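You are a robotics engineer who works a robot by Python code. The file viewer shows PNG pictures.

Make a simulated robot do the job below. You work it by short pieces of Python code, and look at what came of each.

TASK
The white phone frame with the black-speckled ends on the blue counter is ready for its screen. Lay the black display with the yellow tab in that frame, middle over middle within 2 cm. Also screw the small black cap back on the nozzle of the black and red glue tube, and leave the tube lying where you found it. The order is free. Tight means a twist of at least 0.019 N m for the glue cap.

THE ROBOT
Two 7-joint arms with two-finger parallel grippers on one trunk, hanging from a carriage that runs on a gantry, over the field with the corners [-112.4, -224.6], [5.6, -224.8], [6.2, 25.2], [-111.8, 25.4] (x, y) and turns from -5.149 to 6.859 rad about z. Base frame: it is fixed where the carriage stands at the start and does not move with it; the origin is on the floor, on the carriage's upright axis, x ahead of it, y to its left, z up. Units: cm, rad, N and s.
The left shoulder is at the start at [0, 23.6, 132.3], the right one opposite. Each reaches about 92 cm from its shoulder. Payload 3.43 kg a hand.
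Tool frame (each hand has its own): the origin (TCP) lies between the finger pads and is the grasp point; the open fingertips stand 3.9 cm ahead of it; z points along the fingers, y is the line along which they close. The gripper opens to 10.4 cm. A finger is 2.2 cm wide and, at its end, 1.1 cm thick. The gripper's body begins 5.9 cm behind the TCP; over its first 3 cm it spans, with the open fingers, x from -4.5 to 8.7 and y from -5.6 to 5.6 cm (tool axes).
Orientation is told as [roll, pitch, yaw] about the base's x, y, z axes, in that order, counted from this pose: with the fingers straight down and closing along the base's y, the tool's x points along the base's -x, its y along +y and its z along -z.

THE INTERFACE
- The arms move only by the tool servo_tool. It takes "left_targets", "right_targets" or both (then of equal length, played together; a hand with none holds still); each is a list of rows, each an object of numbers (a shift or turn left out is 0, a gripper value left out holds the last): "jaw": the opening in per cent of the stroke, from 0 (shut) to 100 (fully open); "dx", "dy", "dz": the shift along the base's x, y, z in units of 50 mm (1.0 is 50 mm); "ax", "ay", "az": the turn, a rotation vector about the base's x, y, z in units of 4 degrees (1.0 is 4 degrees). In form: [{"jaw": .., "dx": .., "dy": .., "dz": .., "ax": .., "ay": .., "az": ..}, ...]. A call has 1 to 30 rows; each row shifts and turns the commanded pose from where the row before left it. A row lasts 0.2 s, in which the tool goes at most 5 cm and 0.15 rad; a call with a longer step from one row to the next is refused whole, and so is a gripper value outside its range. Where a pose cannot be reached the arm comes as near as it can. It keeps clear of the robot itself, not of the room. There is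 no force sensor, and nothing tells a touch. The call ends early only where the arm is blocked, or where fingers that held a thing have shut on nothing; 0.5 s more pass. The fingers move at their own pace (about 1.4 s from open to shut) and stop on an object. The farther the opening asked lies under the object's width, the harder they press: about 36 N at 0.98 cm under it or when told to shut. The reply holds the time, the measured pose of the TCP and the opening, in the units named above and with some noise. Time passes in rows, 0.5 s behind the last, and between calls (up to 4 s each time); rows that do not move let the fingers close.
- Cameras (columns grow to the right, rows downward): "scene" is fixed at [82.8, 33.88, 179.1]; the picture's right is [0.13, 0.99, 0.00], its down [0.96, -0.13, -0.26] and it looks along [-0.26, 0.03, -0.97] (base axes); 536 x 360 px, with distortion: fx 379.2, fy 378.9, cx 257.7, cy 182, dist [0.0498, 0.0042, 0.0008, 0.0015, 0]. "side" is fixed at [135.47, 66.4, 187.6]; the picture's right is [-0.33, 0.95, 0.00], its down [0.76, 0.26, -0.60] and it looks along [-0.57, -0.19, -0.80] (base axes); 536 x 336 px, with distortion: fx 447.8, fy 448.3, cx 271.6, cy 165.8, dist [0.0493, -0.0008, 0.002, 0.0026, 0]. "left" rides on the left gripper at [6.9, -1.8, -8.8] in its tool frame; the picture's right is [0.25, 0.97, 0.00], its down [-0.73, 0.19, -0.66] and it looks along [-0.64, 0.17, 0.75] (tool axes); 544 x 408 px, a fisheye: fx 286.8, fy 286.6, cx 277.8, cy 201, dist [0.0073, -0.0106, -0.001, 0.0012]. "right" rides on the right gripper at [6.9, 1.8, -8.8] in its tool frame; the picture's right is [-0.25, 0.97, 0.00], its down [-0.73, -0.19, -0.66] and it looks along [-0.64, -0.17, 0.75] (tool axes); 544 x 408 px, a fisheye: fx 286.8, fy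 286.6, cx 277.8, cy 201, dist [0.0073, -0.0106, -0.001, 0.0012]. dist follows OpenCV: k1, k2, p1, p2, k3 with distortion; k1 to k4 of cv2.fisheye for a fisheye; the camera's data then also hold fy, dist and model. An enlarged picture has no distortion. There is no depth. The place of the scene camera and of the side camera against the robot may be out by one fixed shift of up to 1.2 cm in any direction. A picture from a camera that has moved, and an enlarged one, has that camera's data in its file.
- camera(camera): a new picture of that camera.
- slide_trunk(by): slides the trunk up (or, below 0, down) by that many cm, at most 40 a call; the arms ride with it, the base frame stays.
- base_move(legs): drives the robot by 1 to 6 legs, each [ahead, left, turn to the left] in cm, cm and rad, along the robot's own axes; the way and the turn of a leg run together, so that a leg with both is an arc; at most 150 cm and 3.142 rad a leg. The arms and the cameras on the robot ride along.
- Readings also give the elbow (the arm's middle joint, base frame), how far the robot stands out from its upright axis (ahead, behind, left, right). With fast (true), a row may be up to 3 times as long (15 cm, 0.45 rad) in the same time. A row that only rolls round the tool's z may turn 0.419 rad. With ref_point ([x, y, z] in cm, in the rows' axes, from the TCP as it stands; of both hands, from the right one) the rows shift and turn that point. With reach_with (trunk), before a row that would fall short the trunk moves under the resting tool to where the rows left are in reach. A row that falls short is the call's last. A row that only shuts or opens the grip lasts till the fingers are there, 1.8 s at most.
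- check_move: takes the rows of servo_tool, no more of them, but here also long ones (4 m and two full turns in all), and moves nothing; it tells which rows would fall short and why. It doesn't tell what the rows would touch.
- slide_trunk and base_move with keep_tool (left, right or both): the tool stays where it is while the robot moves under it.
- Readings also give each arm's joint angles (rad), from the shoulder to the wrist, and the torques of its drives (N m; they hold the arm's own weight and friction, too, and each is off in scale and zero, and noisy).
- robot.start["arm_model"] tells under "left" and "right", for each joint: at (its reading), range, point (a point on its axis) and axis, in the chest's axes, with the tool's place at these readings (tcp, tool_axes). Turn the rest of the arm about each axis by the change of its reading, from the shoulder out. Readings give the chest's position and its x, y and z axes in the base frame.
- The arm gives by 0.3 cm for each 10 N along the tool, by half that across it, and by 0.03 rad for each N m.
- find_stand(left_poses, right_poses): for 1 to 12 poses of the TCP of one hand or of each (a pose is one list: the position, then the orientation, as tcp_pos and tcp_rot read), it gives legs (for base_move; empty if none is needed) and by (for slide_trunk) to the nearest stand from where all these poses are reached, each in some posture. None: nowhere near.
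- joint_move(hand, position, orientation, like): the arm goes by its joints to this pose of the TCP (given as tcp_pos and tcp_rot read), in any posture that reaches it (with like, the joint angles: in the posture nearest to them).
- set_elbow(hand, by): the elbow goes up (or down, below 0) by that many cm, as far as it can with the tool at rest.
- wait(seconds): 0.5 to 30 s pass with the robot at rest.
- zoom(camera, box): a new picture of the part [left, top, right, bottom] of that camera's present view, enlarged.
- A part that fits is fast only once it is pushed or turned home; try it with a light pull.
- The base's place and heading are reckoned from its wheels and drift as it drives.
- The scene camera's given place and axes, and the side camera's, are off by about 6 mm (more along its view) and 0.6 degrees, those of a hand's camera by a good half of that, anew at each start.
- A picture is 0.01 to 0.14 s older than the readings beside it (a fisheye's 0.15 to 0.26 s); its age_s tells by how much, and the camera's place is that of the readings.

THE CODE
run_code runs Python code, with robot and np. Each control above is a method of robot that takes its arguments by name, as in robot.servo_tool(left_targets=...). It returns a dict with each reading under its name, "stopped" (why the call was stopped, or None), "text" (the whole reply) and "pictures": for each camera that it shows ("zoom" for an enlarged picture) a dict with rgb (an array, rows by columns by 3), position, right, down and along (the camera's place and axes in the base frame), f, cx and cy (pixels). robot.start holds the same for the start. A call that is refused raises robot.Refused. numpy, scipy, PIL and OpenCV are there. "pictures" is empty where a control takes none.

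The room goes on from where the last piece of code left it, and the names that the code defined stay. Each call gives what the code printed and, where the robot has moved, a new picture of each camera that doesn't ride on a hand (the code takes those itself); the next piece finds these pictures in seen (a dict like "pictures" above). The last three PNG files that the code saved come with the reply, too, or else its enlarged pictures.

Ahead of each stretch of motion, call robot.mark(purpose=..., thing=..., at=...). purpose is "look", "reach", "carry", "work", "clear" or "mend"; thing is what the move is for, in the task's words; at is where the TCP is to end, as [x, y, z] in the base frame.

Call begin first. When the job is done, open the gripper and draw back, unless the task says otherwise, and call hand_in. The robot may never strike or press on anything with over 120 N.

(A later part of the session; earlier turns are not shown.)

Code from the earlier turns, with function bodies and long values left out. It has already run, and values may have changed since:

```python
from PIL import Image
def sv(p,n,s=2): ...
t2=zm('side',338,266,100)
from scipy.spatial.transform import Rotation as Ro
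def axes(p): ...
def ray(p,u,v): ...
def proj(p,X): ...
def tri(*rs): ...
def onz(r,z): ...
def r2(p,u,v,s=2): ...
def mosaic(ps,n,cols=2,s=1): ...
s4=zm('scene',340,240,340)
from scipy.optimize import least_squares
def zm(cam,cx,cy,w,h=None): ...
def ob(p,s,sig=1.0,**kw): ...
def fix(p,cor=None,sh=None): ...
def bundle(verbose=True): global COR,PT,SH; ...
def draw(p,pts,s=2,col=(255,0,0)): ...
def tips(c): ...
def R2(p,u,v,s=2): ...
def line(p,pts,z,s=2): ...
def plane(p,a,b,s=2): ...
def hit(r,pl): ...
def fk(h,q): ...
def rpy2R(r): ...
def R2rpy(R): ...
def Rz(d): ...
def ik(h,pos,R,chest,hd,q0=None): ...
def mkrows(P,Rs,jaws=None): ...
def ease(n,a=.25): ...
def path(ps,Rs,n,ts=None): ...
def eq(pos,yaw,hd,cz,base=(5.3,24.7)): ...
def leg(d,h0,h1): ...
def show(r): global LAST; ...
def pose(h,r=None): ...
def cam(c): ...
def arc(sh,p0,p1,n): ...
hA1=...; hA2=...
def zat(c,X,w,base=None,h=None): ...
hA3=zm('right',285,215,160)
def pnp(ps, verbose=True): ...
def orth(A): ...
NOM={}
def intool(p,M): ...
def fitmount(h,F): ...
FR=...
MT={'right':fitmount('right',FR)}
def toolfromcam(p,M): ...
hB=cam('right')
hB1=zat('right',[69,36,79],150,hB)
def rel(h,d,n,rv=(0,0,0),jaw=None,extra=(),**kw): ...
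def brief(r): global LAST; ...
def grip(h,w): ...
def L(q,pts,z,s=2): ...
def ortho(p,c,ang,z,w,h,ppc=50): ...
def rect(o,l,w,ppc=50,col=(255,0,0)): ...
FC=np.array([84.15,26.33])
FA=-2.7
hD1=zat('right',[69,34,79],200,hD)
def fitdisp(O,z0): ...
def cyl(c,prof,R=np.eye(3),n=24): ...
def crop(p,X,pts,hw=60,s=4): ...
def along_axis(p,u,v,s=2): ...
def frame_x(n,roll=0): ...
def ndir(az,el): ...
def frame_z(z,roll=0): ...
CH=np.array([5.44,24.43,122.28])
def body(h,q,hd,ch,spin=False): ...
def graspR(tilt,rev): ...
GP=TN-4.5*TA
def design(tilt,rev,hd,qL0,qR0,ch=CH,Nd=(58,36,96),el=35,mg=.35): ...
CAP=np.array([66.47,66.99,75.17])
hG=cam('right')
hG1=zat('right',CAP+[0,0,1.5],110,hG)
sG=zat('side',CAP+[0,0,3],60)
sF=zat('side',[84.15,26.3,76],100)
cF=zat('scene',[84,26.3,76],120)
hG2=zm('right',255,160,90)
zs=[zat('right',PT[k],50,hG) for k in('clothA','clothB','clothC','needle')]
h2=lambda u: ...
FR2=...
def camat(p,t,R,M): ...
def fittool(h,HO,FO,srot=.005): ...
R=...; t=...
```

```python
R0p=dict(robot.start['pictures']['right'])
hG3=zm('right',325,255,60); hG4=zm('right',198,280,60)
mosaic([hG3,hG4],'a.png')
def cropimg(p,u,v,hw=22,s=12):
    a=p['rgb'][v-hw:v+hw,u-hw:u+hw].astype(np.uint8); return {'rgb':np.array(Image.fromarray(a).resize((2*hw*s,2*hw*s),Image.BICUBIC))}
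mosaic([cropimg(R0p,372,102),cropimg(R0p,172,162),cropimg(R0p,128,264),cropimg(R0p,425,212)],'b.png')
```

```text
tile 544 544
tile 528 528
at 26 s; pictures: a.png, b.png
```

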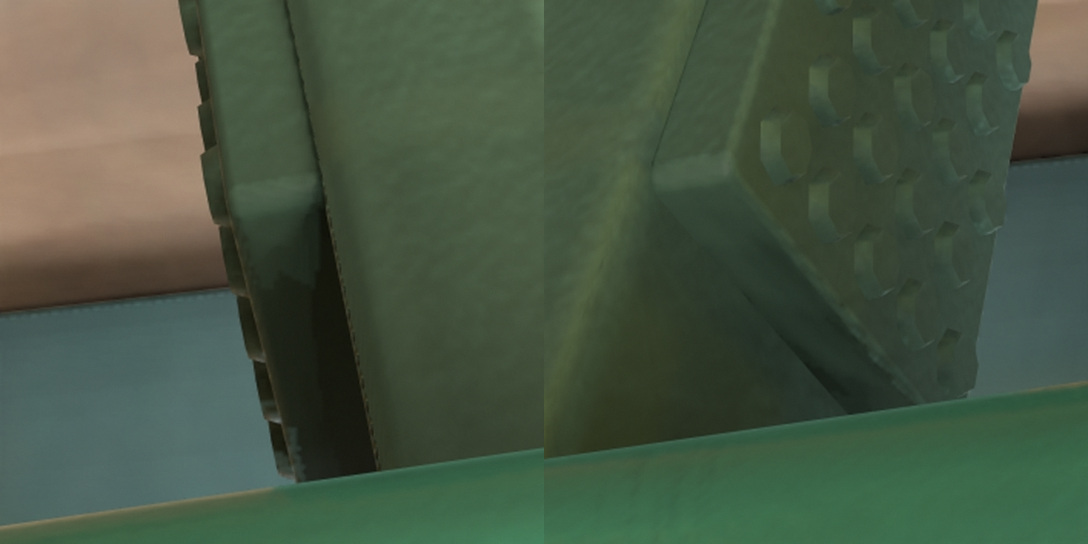

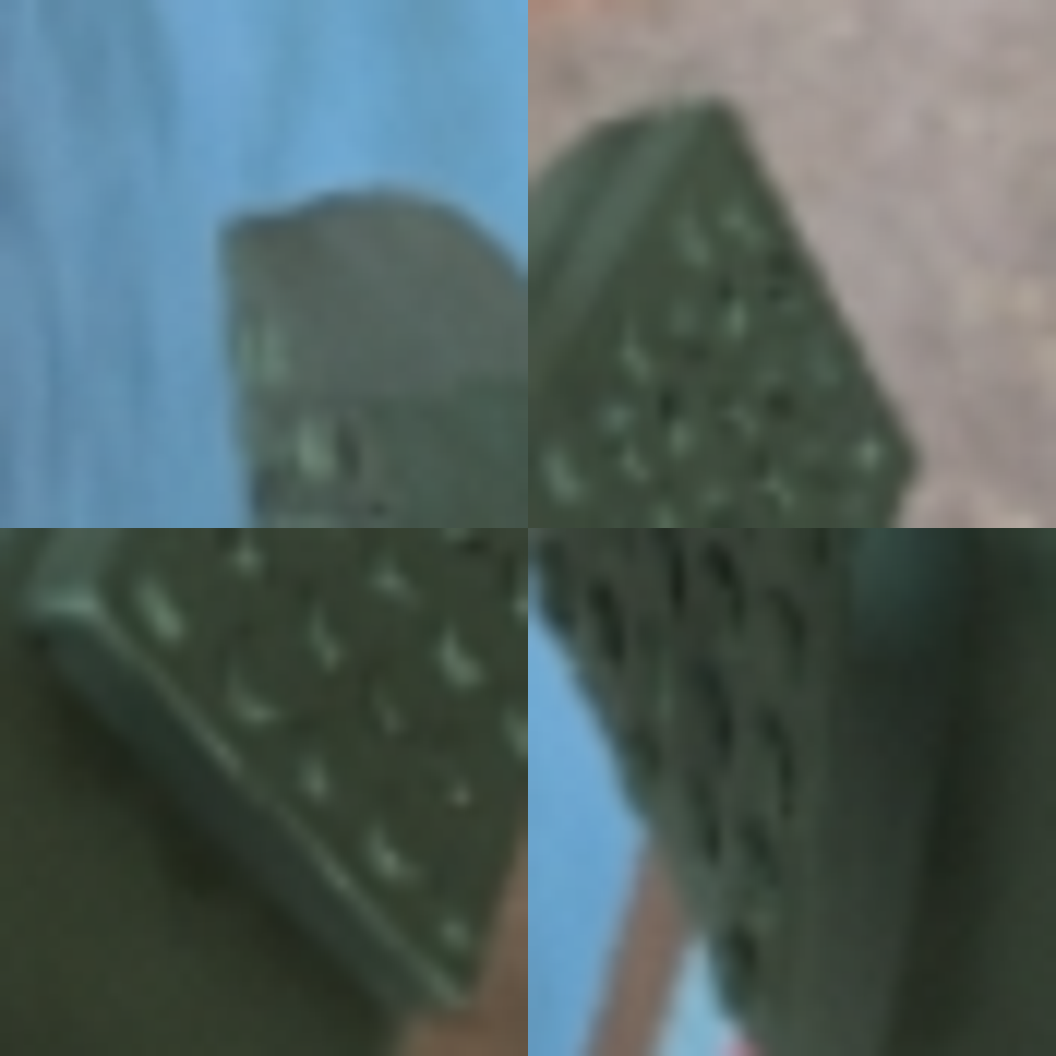

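```python
cc=lambda u0,v0,u,v:(u0-22+(u+.5)/12-.5,v0-22+(v+.5)/12-.5)
FR3=FR2+[(hG3,234,200,1,1,0,3.59),(hG4,732-544,172,1,-1,0,3.59),
 (R0p,*cc(372,102,222,222),1,1,1,10.39),(R0p,*cc(172,162,725-528,100),1,-1,1,10.39),(R0p,*cc(172,162,920-528,462),-1,-1,1,10.39),(R0p,*cc(128,264,98,608-528),1,-1,0,10.39),(R0p,*cc(128,264,465,1000-528),-1,-1,0,10.39)]
def fitmount2(h,F,free=True,k0=None):
    ws=sorted({f[6] for f in F if f[6]<10.3})
    def mk(x): return (NOM[h][0]+x[:3],NOM[h][1]@Ro.from_rotvec(x[3:6]).as_matrix().T)
    def res(x):
        M=mk(x); r=[]
        for p,u,v,sx,sy,tip,w in F:
            if free: dx,dz=(x[9+2*ws.index(w):11+2*ws.index(w)] if w<10.3 else (0,0))
            else: dx,dz=0,-x[9]*(10.39-w)/2
            r+=list((proj(intool(p,M),[sx*x[6]+dx,sy*(w/2+x[8]),(3.87 if tip else x[7])+dz])[0]-[u,v])/(.5 if p.get('model') else 2.5))
        return np.r_[r,x[:3]/.25,x[3:6]/.004,(x[6]-1.07)/.05,(x[8]-.06)/.05]
    s=least_squares(res,np.r_[np.zeros(6),1.07,-3,0.05,np.zeros(2*len(ws) if free else 1)]); sd=np.sqrt(np.diag(np.linalg.inv(s.jac.T@s.jac)))
    print(ws,s.x[:3],np.degrees(s.x[3:6]),s.x[6:],'sd',sd[:3],np.degrees(sd[3:6]),sd[9:],'maxres',np.abs(s.fun).max())
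    return mk(s.x),s.x
fitmount2('right',FR3); MT['right'],xm=fitmount2('right',FR3,False)
KZ=xm[9]; tipz=lambda w:3.9-KZ*(10.39-w)/2
print(KZ,np.degrees(np.arctan(KZ)),[tipz(w) for w in(8.6,6.9,3.59,2.84,1.24)])
t,R=fittool('right',[(zs[0],PT['clothA'],329,282),(zs[1],PT['clothB'],731-544,292),(hG1,CAP+[0,0,2.3],h2(439),h2(662)),(hG1,CAP+[0,0,.7],h2(442),h2(547))],[(sG,[xm[6],-1.795-xm[8],tipz(3.59)-.03],h2(674),h2(376))])
print('cap base in tool',R.T@(CAP-t),'tip',t+R@[0,0,tipz(3.59)])
for nm,ps,w in(('A',[hA1,hA2,hA3],8.6),('B',[hB1,hB],8.6)):
    x,ap=pnp(ps,False); t_,R_=toolfromcam(ap(ps[0]),MT['right']); print(nm,t_,R2rpy(R_))
```

```text
[3.59, 6.9, 8.6] [-0.267  0.451 -0.074] [-0.322 -0.133  0.091] [ 1.065 -3.085  0.123 -0.053 -1.232 -0.157 -0.525 -0.06  -0.318] sd [0.03  0.024 0.05 ] [0.072 0.103 0.089] [0.024 0.024 0.059 0.056 0.017 0.019] maxres 1.8040989241758707
[3.59, 6.9, 8.6] [-0.224  0.439 -0.06 ] [-0.325 -0.151  0.015] [ 1.063 -3.071  0.116  0.366] sd [0.025 0.018 0.043] [0.064 0.103 0.079] [0.004] maxres 2.540981031453987
0.36633942141141157 20.119773967566093 [np.float64(3.5721262178367863), np.float64(3.2607377096370866), np.float64(2.6544459672012004), np.float64(2.517068684171921), np.float64(2.223997147042792)]
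offset [ 0.162 -0.062 -0.398 -0.     0.002  0.002] res 0.9 TCP [66.432 67.278 82.502] [0.002 0.002 3.1  ] tip [66.441 67.268 78.602]
cap base in tool [0.032 0.269 7.333] tip [66.438 67.271 79.848]
A [69.277 30.619 97.906] [ 0.002 -0.004  1.569]
B [69.348 30.583 87.427] [ 0.004 -0.003  1.571]
at 26 s; pictures: none, as the robot has not moved
```

```python
KZ=np.tan(np.radians(20))
p0,R0=pose('right')
P,Rs=path([p0,p0+[.03,-.27,-2.2],p0+[.03,-.28,-4.68]],[R0]*3,6)
r=robot.servo_tool(right_targets=mkrows(P,Rs,[2.15]*7)); brief(r)
```

```text
t 27.9 stopped None chest [5.42, 24.42, 122.28]
left [-2.3, 72.34, 95.45] [0.001, 0.001, 1.191] w 10.39 q [0.033, -0.576, 1.539, 1.096, 1.85, 2.855, 1.817] tq [0.17, 10.0, 16.18, 8.05, 0.18, 0.0, 0.08] el [-14.13, 39.32, 102.82]
right [66.44, 67.01, 78.18] [0.0, 0.004, 3.098] w 2.1 q [0.269, 0.757, 0.318, 0.424, 2.573, 1.808, 0.4] tq [0.67, 21.08, 15.2, 12.92, -0.12, 0.16, 0.0] el [43.69, 37.23, 106.01]
at 28 s; pictures: scene, side
```

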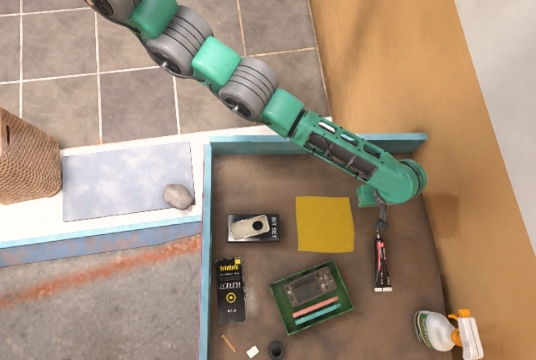

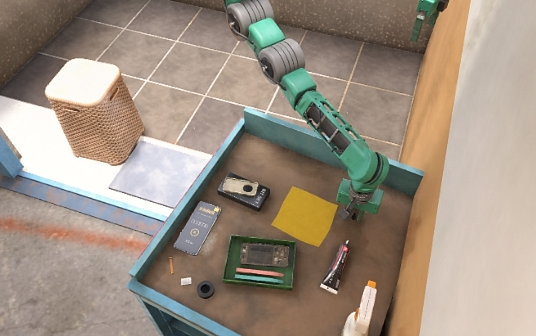

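```python
hH=zm('right',270,160,100); sH=zat('side',CAP+[0,0,1.5],45)
hH0=cam('right'); zs=[zat('right',PT[k],50,hH0) for k in('clothA','clothB')]
sv(hH,'a.png'); sv(sH,'b.png'); mosaic(zs,'c.png')
```

```text
tile 544 544
at 28 s; pictures: a.png, b.png, c.png
```

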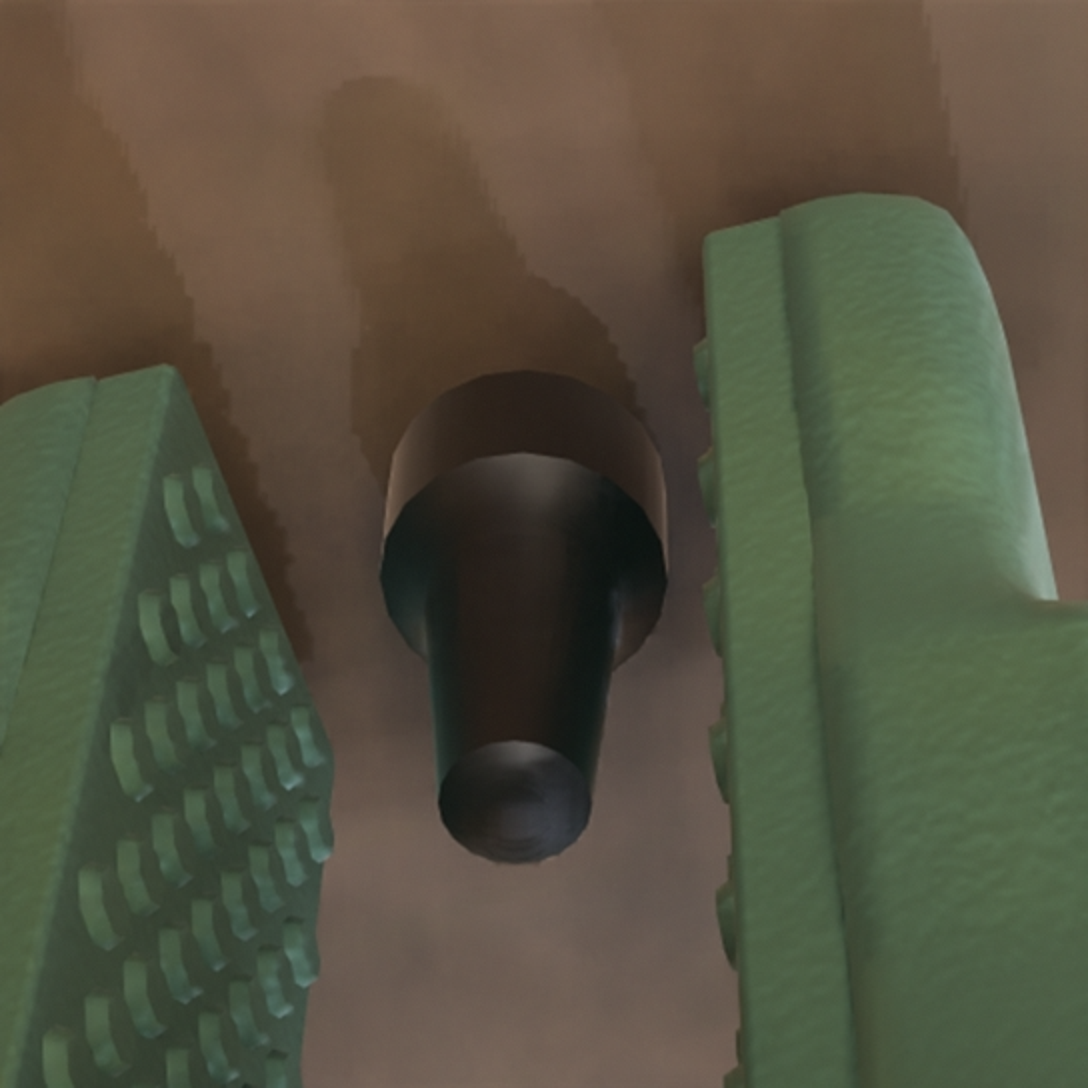

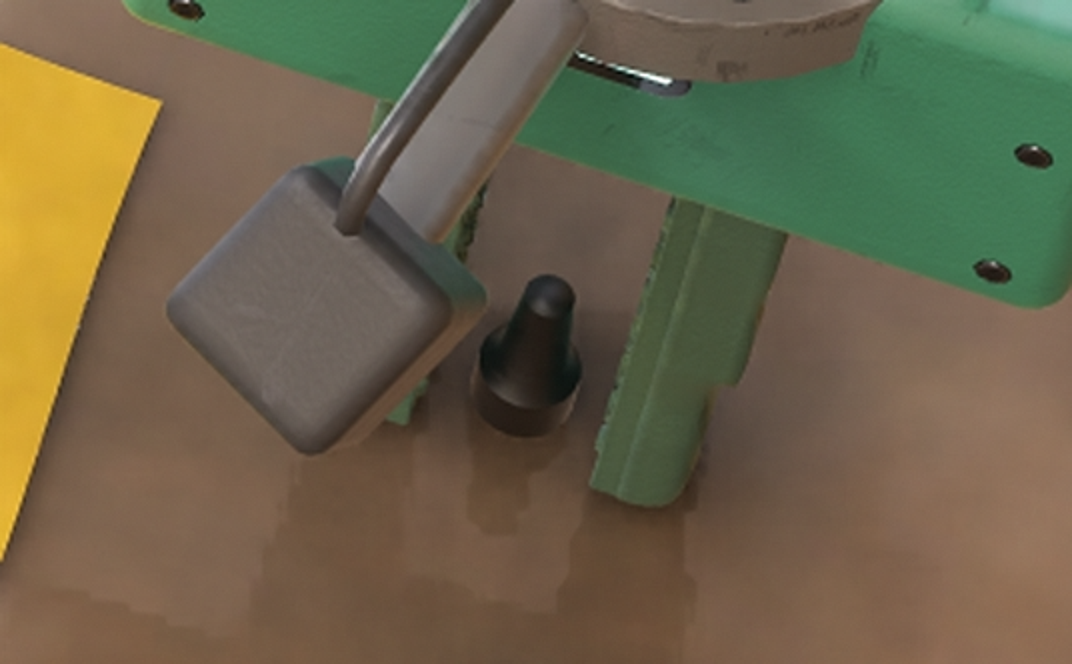

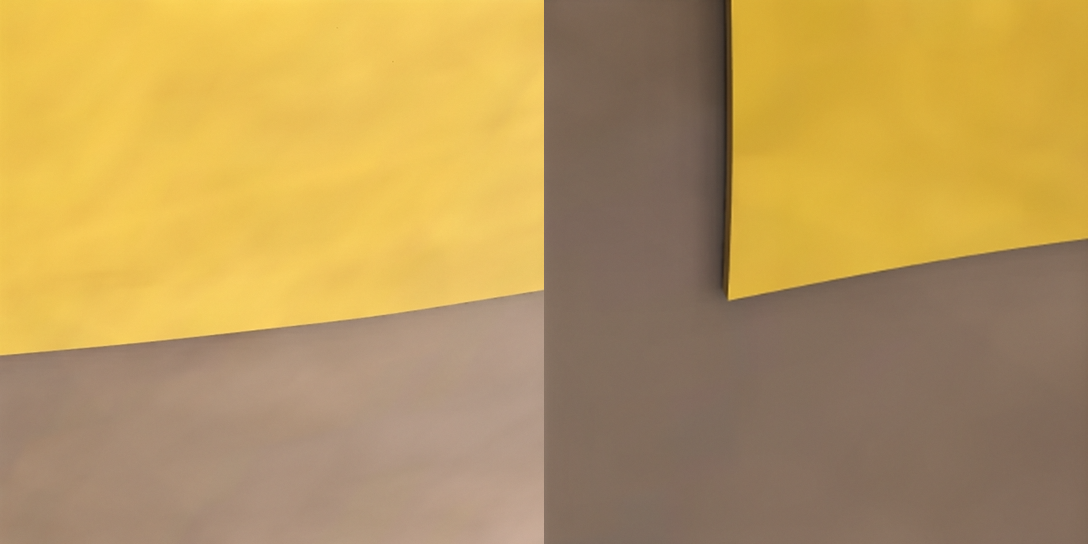

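```python
FR4=FR3+[(hH,h2(704),h2(235),1,1,1,2.1),(hH,h2(170),h2(364),1,-1,1,2.1),(hH,h2(332),h2(765),-1,-1,1,2.1)]
MT['right'],xm=fitmount2('right',FR4,False)
t,R=fittool('right',[(zs[1],PT['clothB'],728-544,300),(hH,CAP+[0,0,2.3],h2(515),h2(801)),(hH,CAP+[0,0,.7],h2(524),h2(578))],[(sH,[xm[6],-1.05-xm[8],tipz(2.1)-.03],h2(590),h2(486)),(sH,[xm[6],1.05+xm[8],tipz(2.1)-.03],h2(408),h2(425))])
print('cap base in tool',R.T@(CAP-t),'tip',t+R@[0,0,tipz(2.1)])
Image.fromarray(draw(camat(hH,t,R,MT['right']),cyl(CAP,[(.62,0),(.62,.7),(.3,2.3)]))['rgb']).save('a.png')
```

```text
[2.1, 3.59, 6.9, 8.6] [-0.229  0.435 -0.051] [-0.332 -0.149  0.007] [ 1.065 -3.066  0.112  0.367] sd [0.023 0.017 0.041] [0.062 0.1   0.078] [0.004] maxres 2.6478705098413116
offset [ 0.212 -0.006 -0.159 -0.     0.    -0.001] res 0.7 TCP [66.652 67.004 78.021] [0.    0.004 3.097] tip [66.667 67.003 74.121]
cap base in tool [-0.192  0.021  2.85 ] tip [66.661 67.003 75.63 ]
at 28 s; pictures: a.png
```

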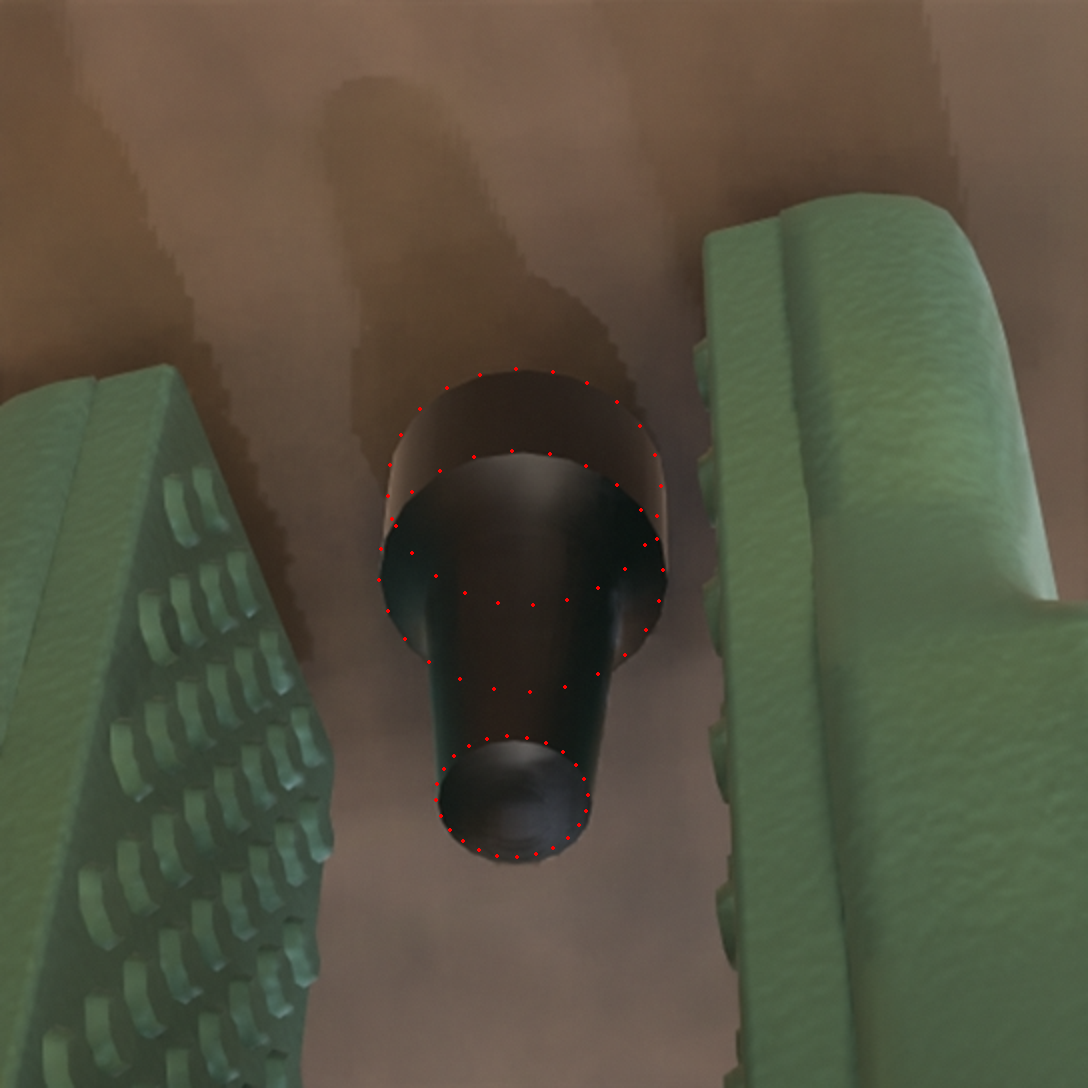

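```python
rows=[dict(dx=-.08/5,dz=-.15/5),dict(dx=-.04/5,dz=-.15/5,jaw=.87/10.4*100),{},{},{}]
r=robot.servo_tool(right_targets=rows); brief(r)
```

```text
t 28.9 stopped None chest [5.44, 24.43, 122.28]
left [-2.29, 72.35, 95.45] [0.001, 0.001, 1.191] w 10.39 q [0.033, -0.576, 1.539, 1.096, 1.85, 2.855, 1.817] tq [-0.28, 9.71, 15.78, 8.27, 0.13, 0.02, 0.08] el [-14.13, 39.32, 102.82]
right [66.27, 67.1, 78.06] [0.0, 0.004, 3.098] w 1.0 q [0.267, 0.754, 0.316, 0.426, 2.574, 1.803, 0.403] tq [0.96, 21.68, 14.93, 12.34, -0.09, 0.08, -0.01] el [43.64, 37.66, 106.15]
at 29 s; pictures: scene, side
```

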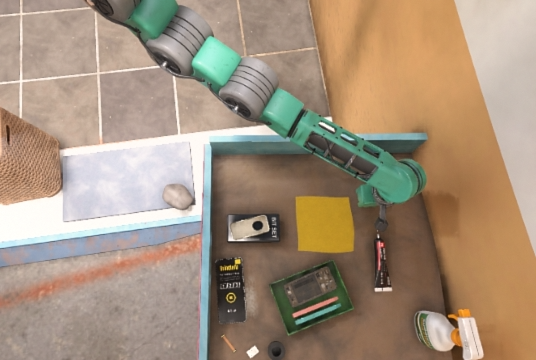

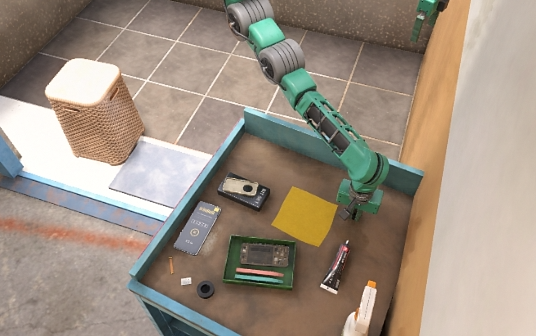

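```python
hI=zm('right',270,160,100); sI=zat('side',CAP+[0,0,1.5],45)
sv(hI,'a.png'); sv(sI,'b.png')
```

```text
at 29 s; pictures: a.png, b.png
```

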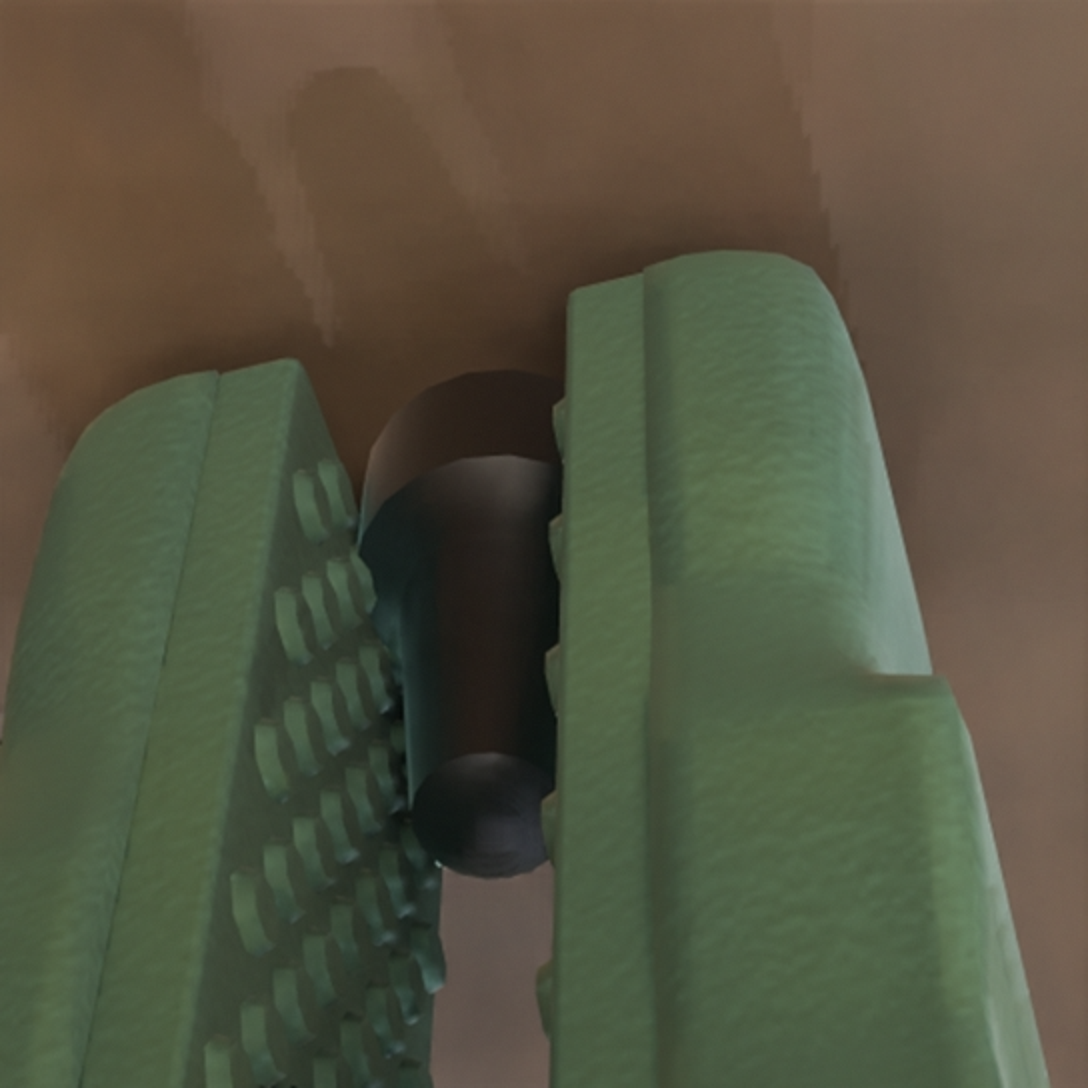

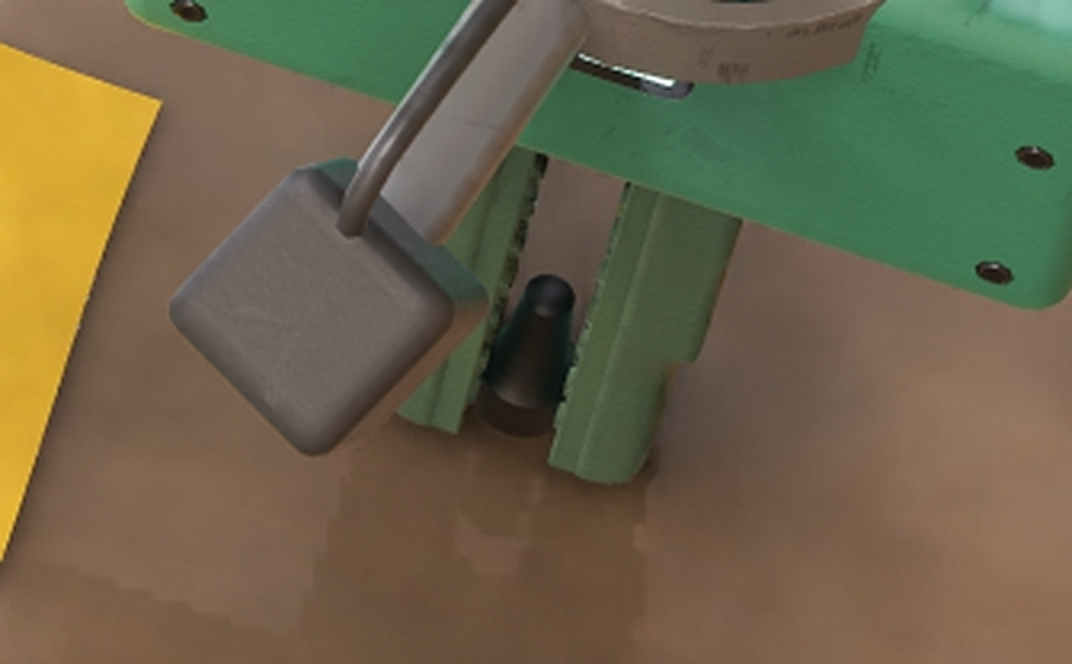

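```python
grip('right',.5)
hI=zm('right',270,160,100); sI=zat('side',CAP+[0,0,1.5],45)
sv(hI,'a.png'); sv(sI,'b.png')
```

```text
t 29.7 stopped None chest [5.44, 24.43, 122.28]
left [-2.28, 72.35, 95.45] [0.001, 0.001, 1.191] w 10.39 q [0.033, -0.576, 1.539, 1.096, 1.85, 2.855, 1.817] tq [-0.05, 9.77, 15.93, 8.56, 0.16, -0.01, 0.13] el [-14.13, 39.32, 102.82]
right [66.27, 67.09, 78.06] [0.0, 0.004, 3.098] w 1.0 q [0.267, 0.754, 0.316, 0.426, 2.574, 1.803, 0.403] tq [0.52, 21.54, 15.17, 11.91, -0.11, 0.15, -0.05] el [43.74, 37.18, 106.07]
at 30 s; pictures: scene, side, a.png, b.png
```

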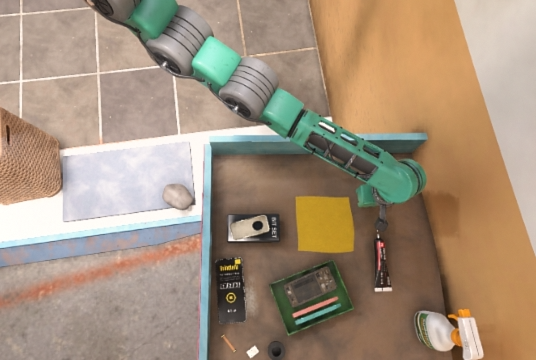

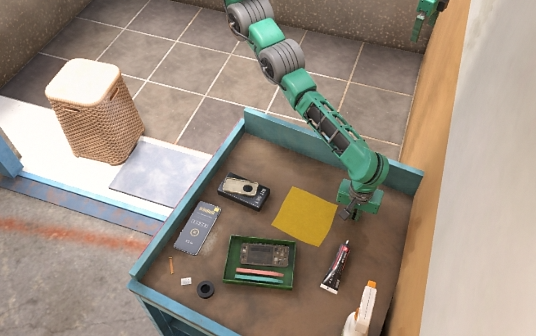

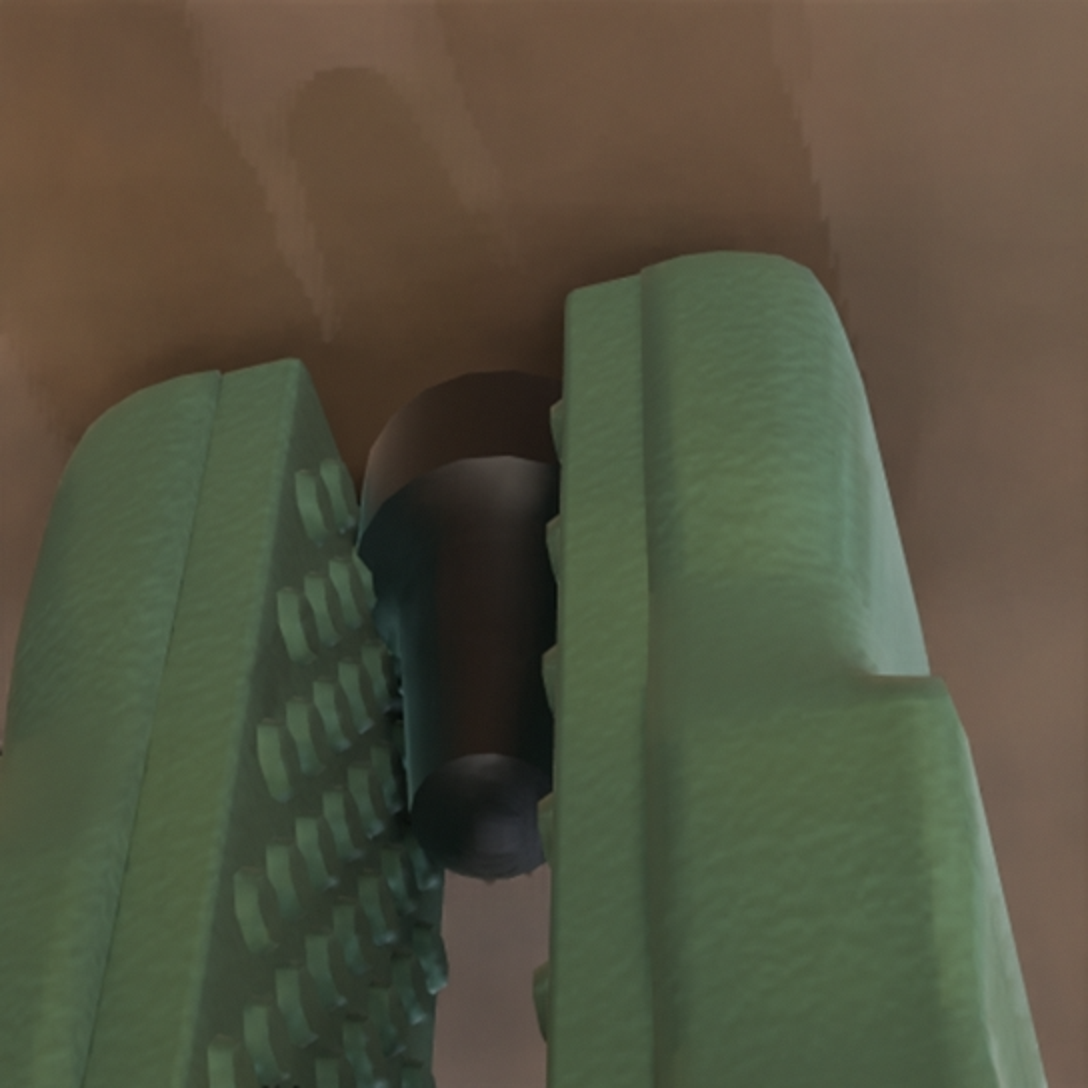

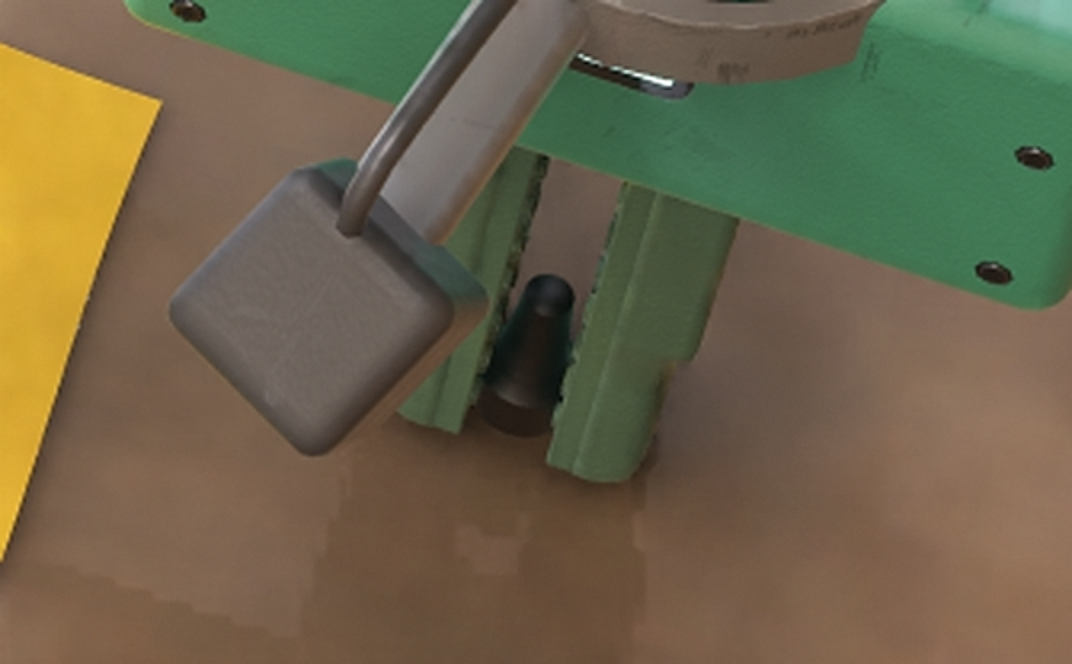

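```python
HD=-24
for tilt in(8,10,12):
    Rg=graspR(tilt,1); pg=GP-Rg@[0,0,1.6]
    print(tilt,ik('left',pg,Rg,CH,HD,q0=[.6,.4,.5,.7,2.5,1.7,-1])[:2])
p0,R0=pose('right')
P,Rs=path([p0,p0+[0,0,3],(62,61,92),(59,56,97)],[R0]*4,9)
rows=mkrows(P,Rs); ck=robot.check_move(right_targets=rows)['text']; print(ck)
if ck.startswith('every'):
    robot.mark(purpose='carry',thing='small black cap',at=[58,32,98])
    r=robot.servo_tool(right_targets=rows); brief(r)
    hJ=zm('right',270,160,100); sv(hJ,'a.png')
    if not r['stopped'] and r['right_grip_width']>.9:
        robot.mark(purpose='reach',thing='black and red glue tube',at=[78.4,66.8,78.3])
        r=robot.base_move(legs=[[0,0,float(np.radians(HD)-1.191)]]); show(r)
```

```text
8 (array([ 0.755,  0.736,  0.293,  0.488,  2.699,  1.666, -0.947]), 0.0)
10 (array([ 0.76 ,  0.676,  0.333,  0.529,  2.72 ,  1.653, -0.948]), 0.0)
12 (array([ 0.765,  0.624,  0.365,  0.569,  2.743,  1.637, -0.948]), 0.0)
every row is in reach
t 32.0 stopped None chest [5.44, 24.43, 122.28]
left [-2.28, 72.35, 95.45] [0.001, 0.001, 1.191] w 10.39 q [0.033, -0.576, 1.539, 1.096, 1.85, 2.857, 1.817] tq [-0.05, 9.84, 15.75, 8.62, 0.2, -0.09, 0.16] el [-14.13, 39.32, 102.82]
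right [59.02, 55.97, 96.92] [0.0, 0.004, 3.098] w 1.0 q [0.286, -0.075, 1.4, 0.682, 2.007, 2.679, -0.183] tq [0.77, 14.78, 14.9, 11.92, -0.07, 0.03, -0.04] el [36.84, 27.69, 106.02]
clock: 36.2
left_tcp_pos: [53.77, 29.76, 95.53]
left_tcp_rot: [0.0, 0.001, -0.433]
left_grip_width: 10.39
left_joint angles: [0.033, -0.576, 1.539, 1.094, 1.85, 2.857, 1.817]
left_joint torques: [-0.26, 10.37, 15.98, 8.85, 0.2, -0.08, 0.13]
left_elbow: [21.14, 43.51, 102.82]
right_tcp_pos: [34.14, -30.65, 97.0]
right_tcp_rot: [0.0, 0.002, 1.476]
right_grip_width: 1.0
right_joint angles: [0.286, -0.079, 1.415, 0.661, 2.023, 2.662, -0.169]
right_joint torques: [0.43, 14.78, 15.25, 11.57, -0.14, 0.17, -0.1]
right_elbow: [7.25, -6.96, 106.02]
trunk travel left (down, up): [-23.6, 40.4]
robot x, y, heading: [5.38, 24.29, -0.431]
stands out: [55.1, 16.2, 31.6, 47.6]
chest position: [5.43, 24.42, 122.28]
chest axes: [[0.9079, -0.4192, 0.0], [0.4192, 0.9079, -0.0001], [0.0001, 0.0001, 1.0]]
at 36 s; pictures: scene, side, a.png
```

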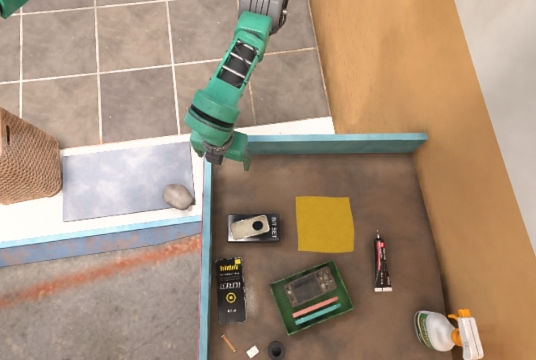

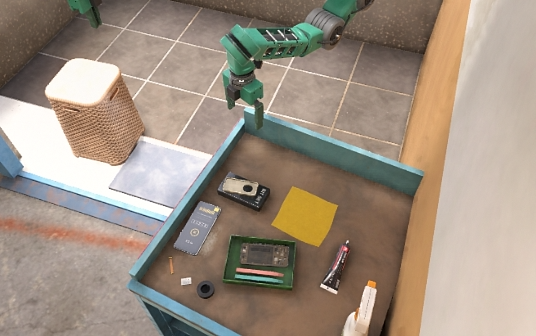

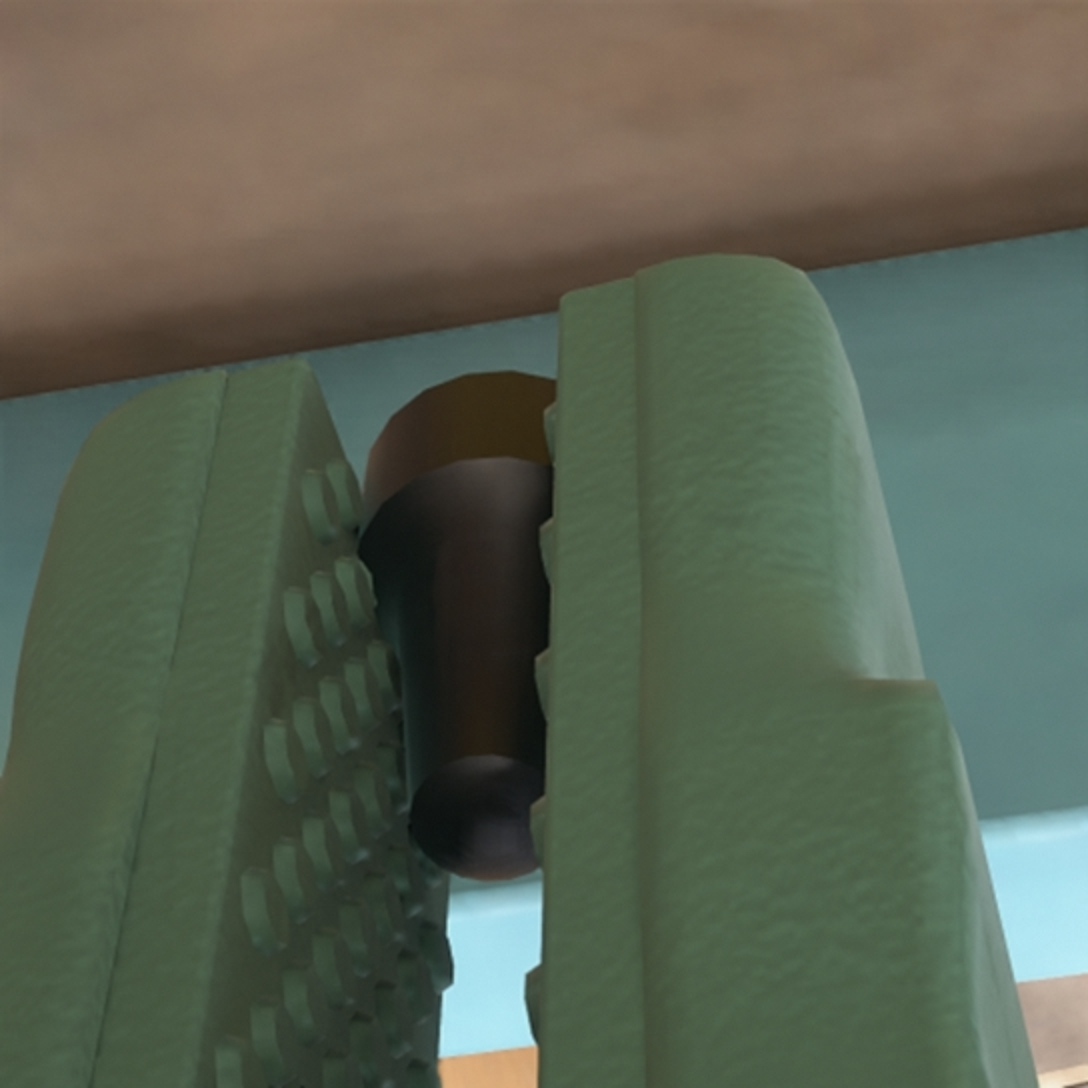

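```python
lA=cam('left'); lP=[zm('left',170,120,60),zm('left',372,168,60),zm('left',118,217,60),zm('left',412,268,60)]
mosaic(lP,'a.png'); sv(lA,'b.png')
lA1=zat('left',[72,56,75.5],150,lA); sv(lA1,'c.png')
```

```text
tile 544 544
at 36 s; pictures: a.png, b.png, c.png
```

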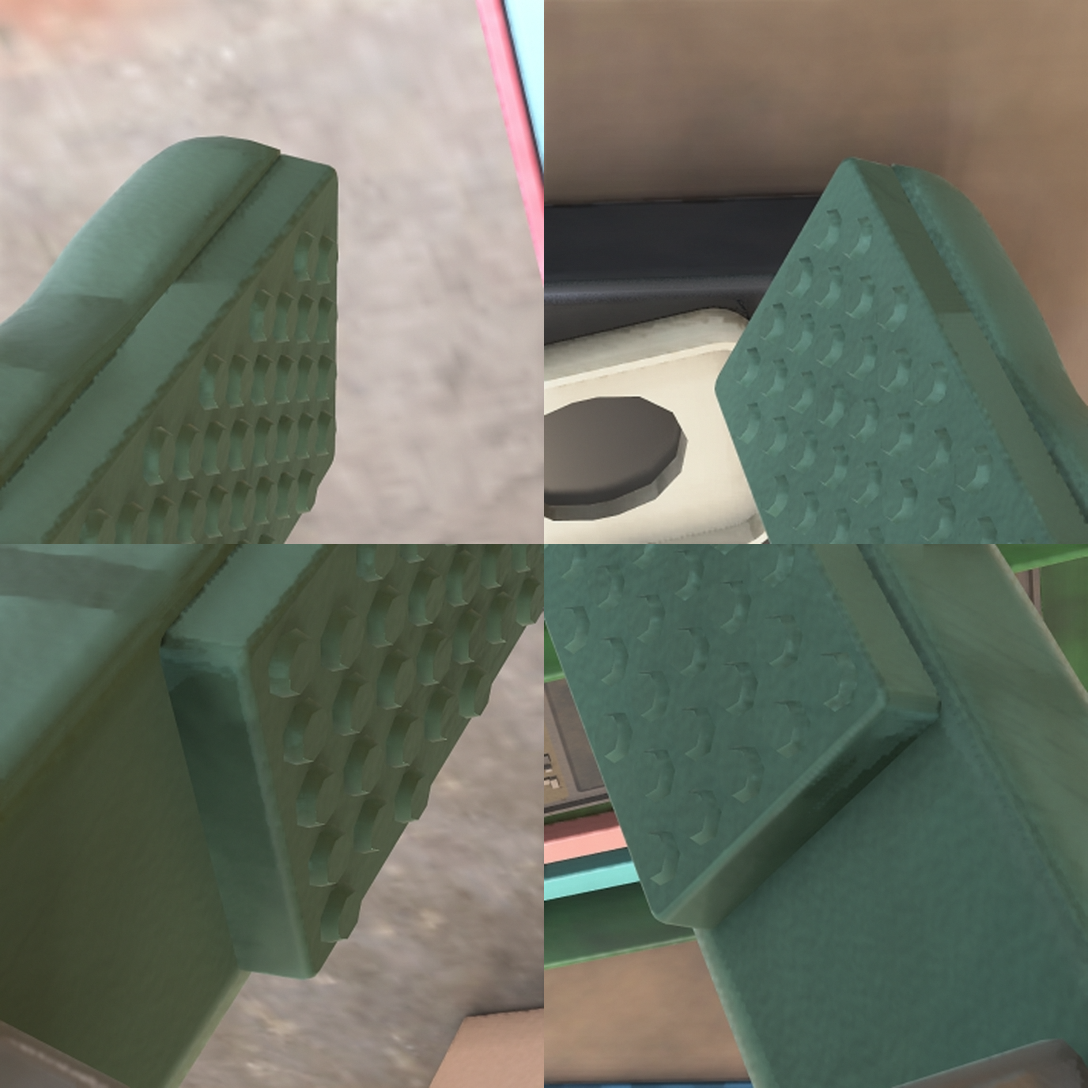

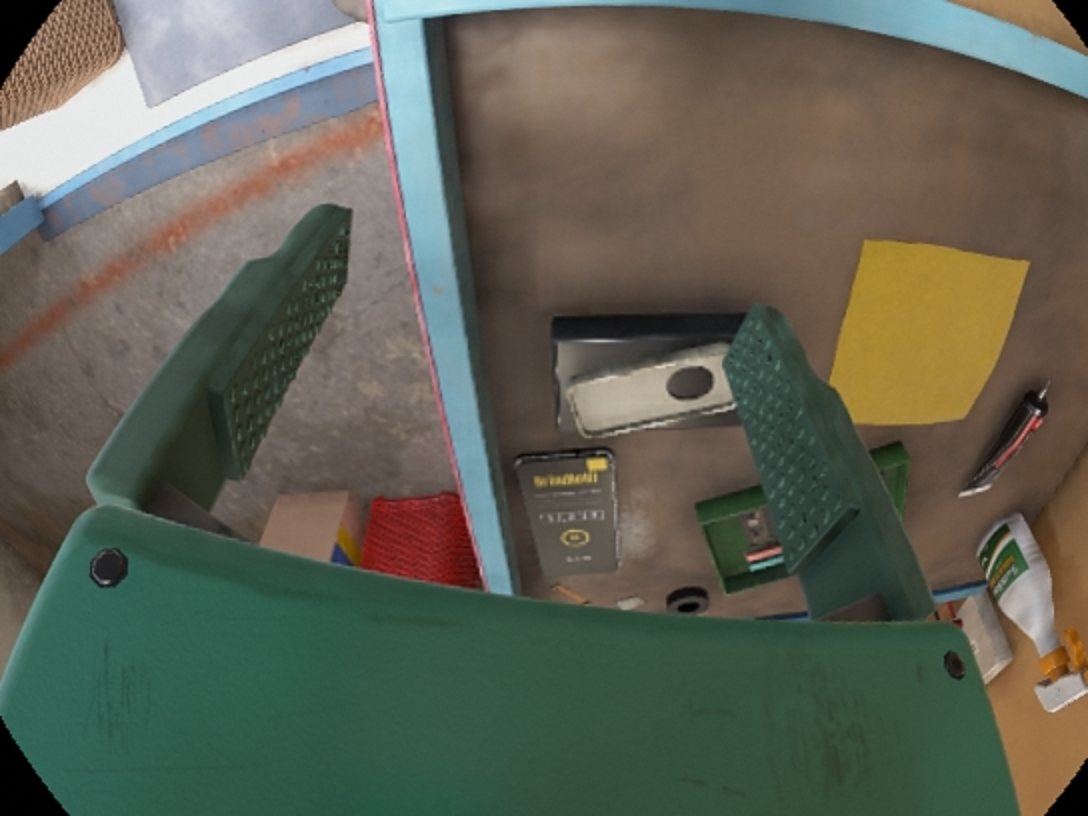

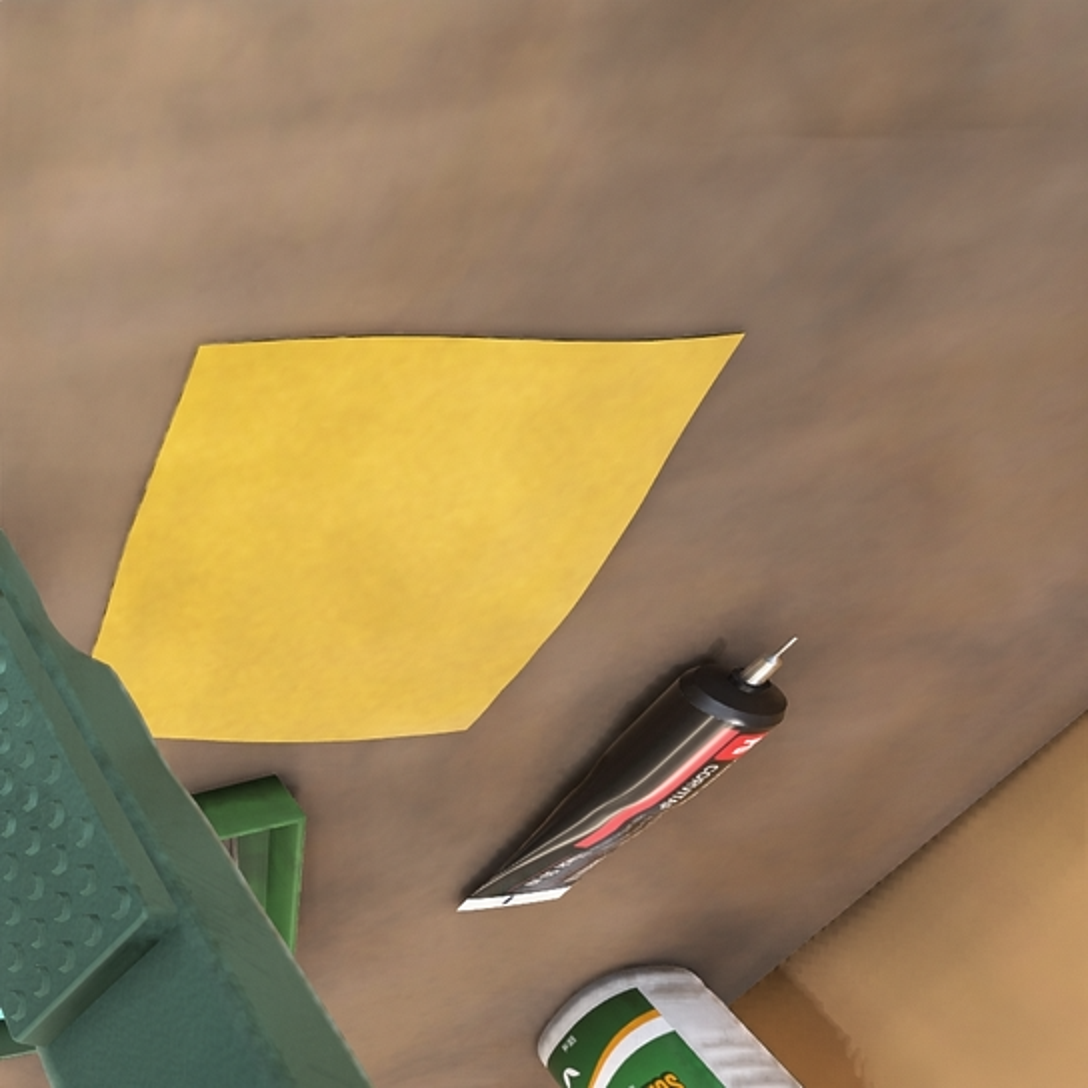

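```python
def fitmount3(h,F):
    def mk(x): return (NOM[h][0]+x[:3],NOM[h][1]@Ro.from_rotvec(x[3:6]).as_matrix().T)
    def res(x):
        M=mk(x); r=[]
        for p,u,v,sx,sy,tip,w in F:
            r+=list((proj(intool(p,M),[sx*xm[6],sy*(w/2+xm[8]),(3.87 if tip else xm[7])-KZ*(10.39-w)/2])[0]-[u,v])/2.5)
        return np.r_[r,x[:3]/.25,x[3:6]/.004]
    s=least_squares(res,np.zeros(6)); print(s.x[:3],np.degrees(s.x[3:6]),'maxres',np.abs(s.fun).max()); return mk(s.x)
FL=[(lP[0],335,170,1,-1,1,10.39),(lP[0],334,462,-1,-1,1,10.39),(lP[1],849-544,158,1,1,1,10.39),(lP[1],714-544,387,-1,1,1,10.39),(lP[2],246,660-544,1,-1,0,10.39),(lP[2],314,976-544,-1,-1,0,10.39),(lP[3],887-544,698-544,1,1,0,10.39),(lP[3],655-544,917-544,-1,1,0,10.39)]
MT['left']=fitmount3('left',FL)
t,R=fittool('left',[(lA1,PT[k],h2(u),h2(v)) for k,(u,v) in dict(clothA=(198,346),clothB=(745,333),clothC=(468,731),needle=(797,638),crimpL=(457,912)).items()]+[(lA,PT['tray'],h2(695),h2(505))],[])
print(pose('left')[0])
print('spray head',tri(R2(s4,925,575),R2(t2,897,490)),'base',onz(R2(s4,772,610),76))
```

```text
[ 0.165  0.068 -0.11 ] [ 0.199  0.078 -0.107] maxres 1.1813800100577736
offset [-0.203  0.924  1.46  -0.053 -0.01   0.014] res 10.6 TCP [53.567 30.684 96.99 ] [-0.044 -0.03  -0.419] tip [53.604 30.479 93.096]
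[53.77 29.76 95.53]
spray head (array([93.904, 73.797, 97.631]), [0.07, 0.07]) base [97.697 71.392 76.   ]
at 36 s; pictures: none, as the robot has not moved
```

```python
HO=[(lA1,PT[k],h2(u),h2(v)) for k,(u,v) in dict(clothA=(198,346),clothB=(745,333),clothC=(468,731),needle=(797,638),crimpL=(457,912)).items()]
t,R=fittool('left',HO,[])
t,R=fittool('left',HO+[(lA,PT['tray'],h2(696),h2(523)),(lA,PT['bd2'],h2(385),h2(22))],[],srot=.01)
```

```text
offset [-0.019  0.085 -0.322  0.003  0.001  0.007] res 1.3 TCP [53.751 29.845 95.208] [ 0.003  0.003 -0.426] tip [53.745 29.859 91.308]
offset [ 0.062  0.323 -0.162 -0.007 -0.003  0.01 ] res 4.4 TCP [53.832 30.083 95.368] [-0.005 -0.005 -0.423] tip [53.841 30.058 91.468]
at 36 s; pictures: none, as the robot has not moved
```

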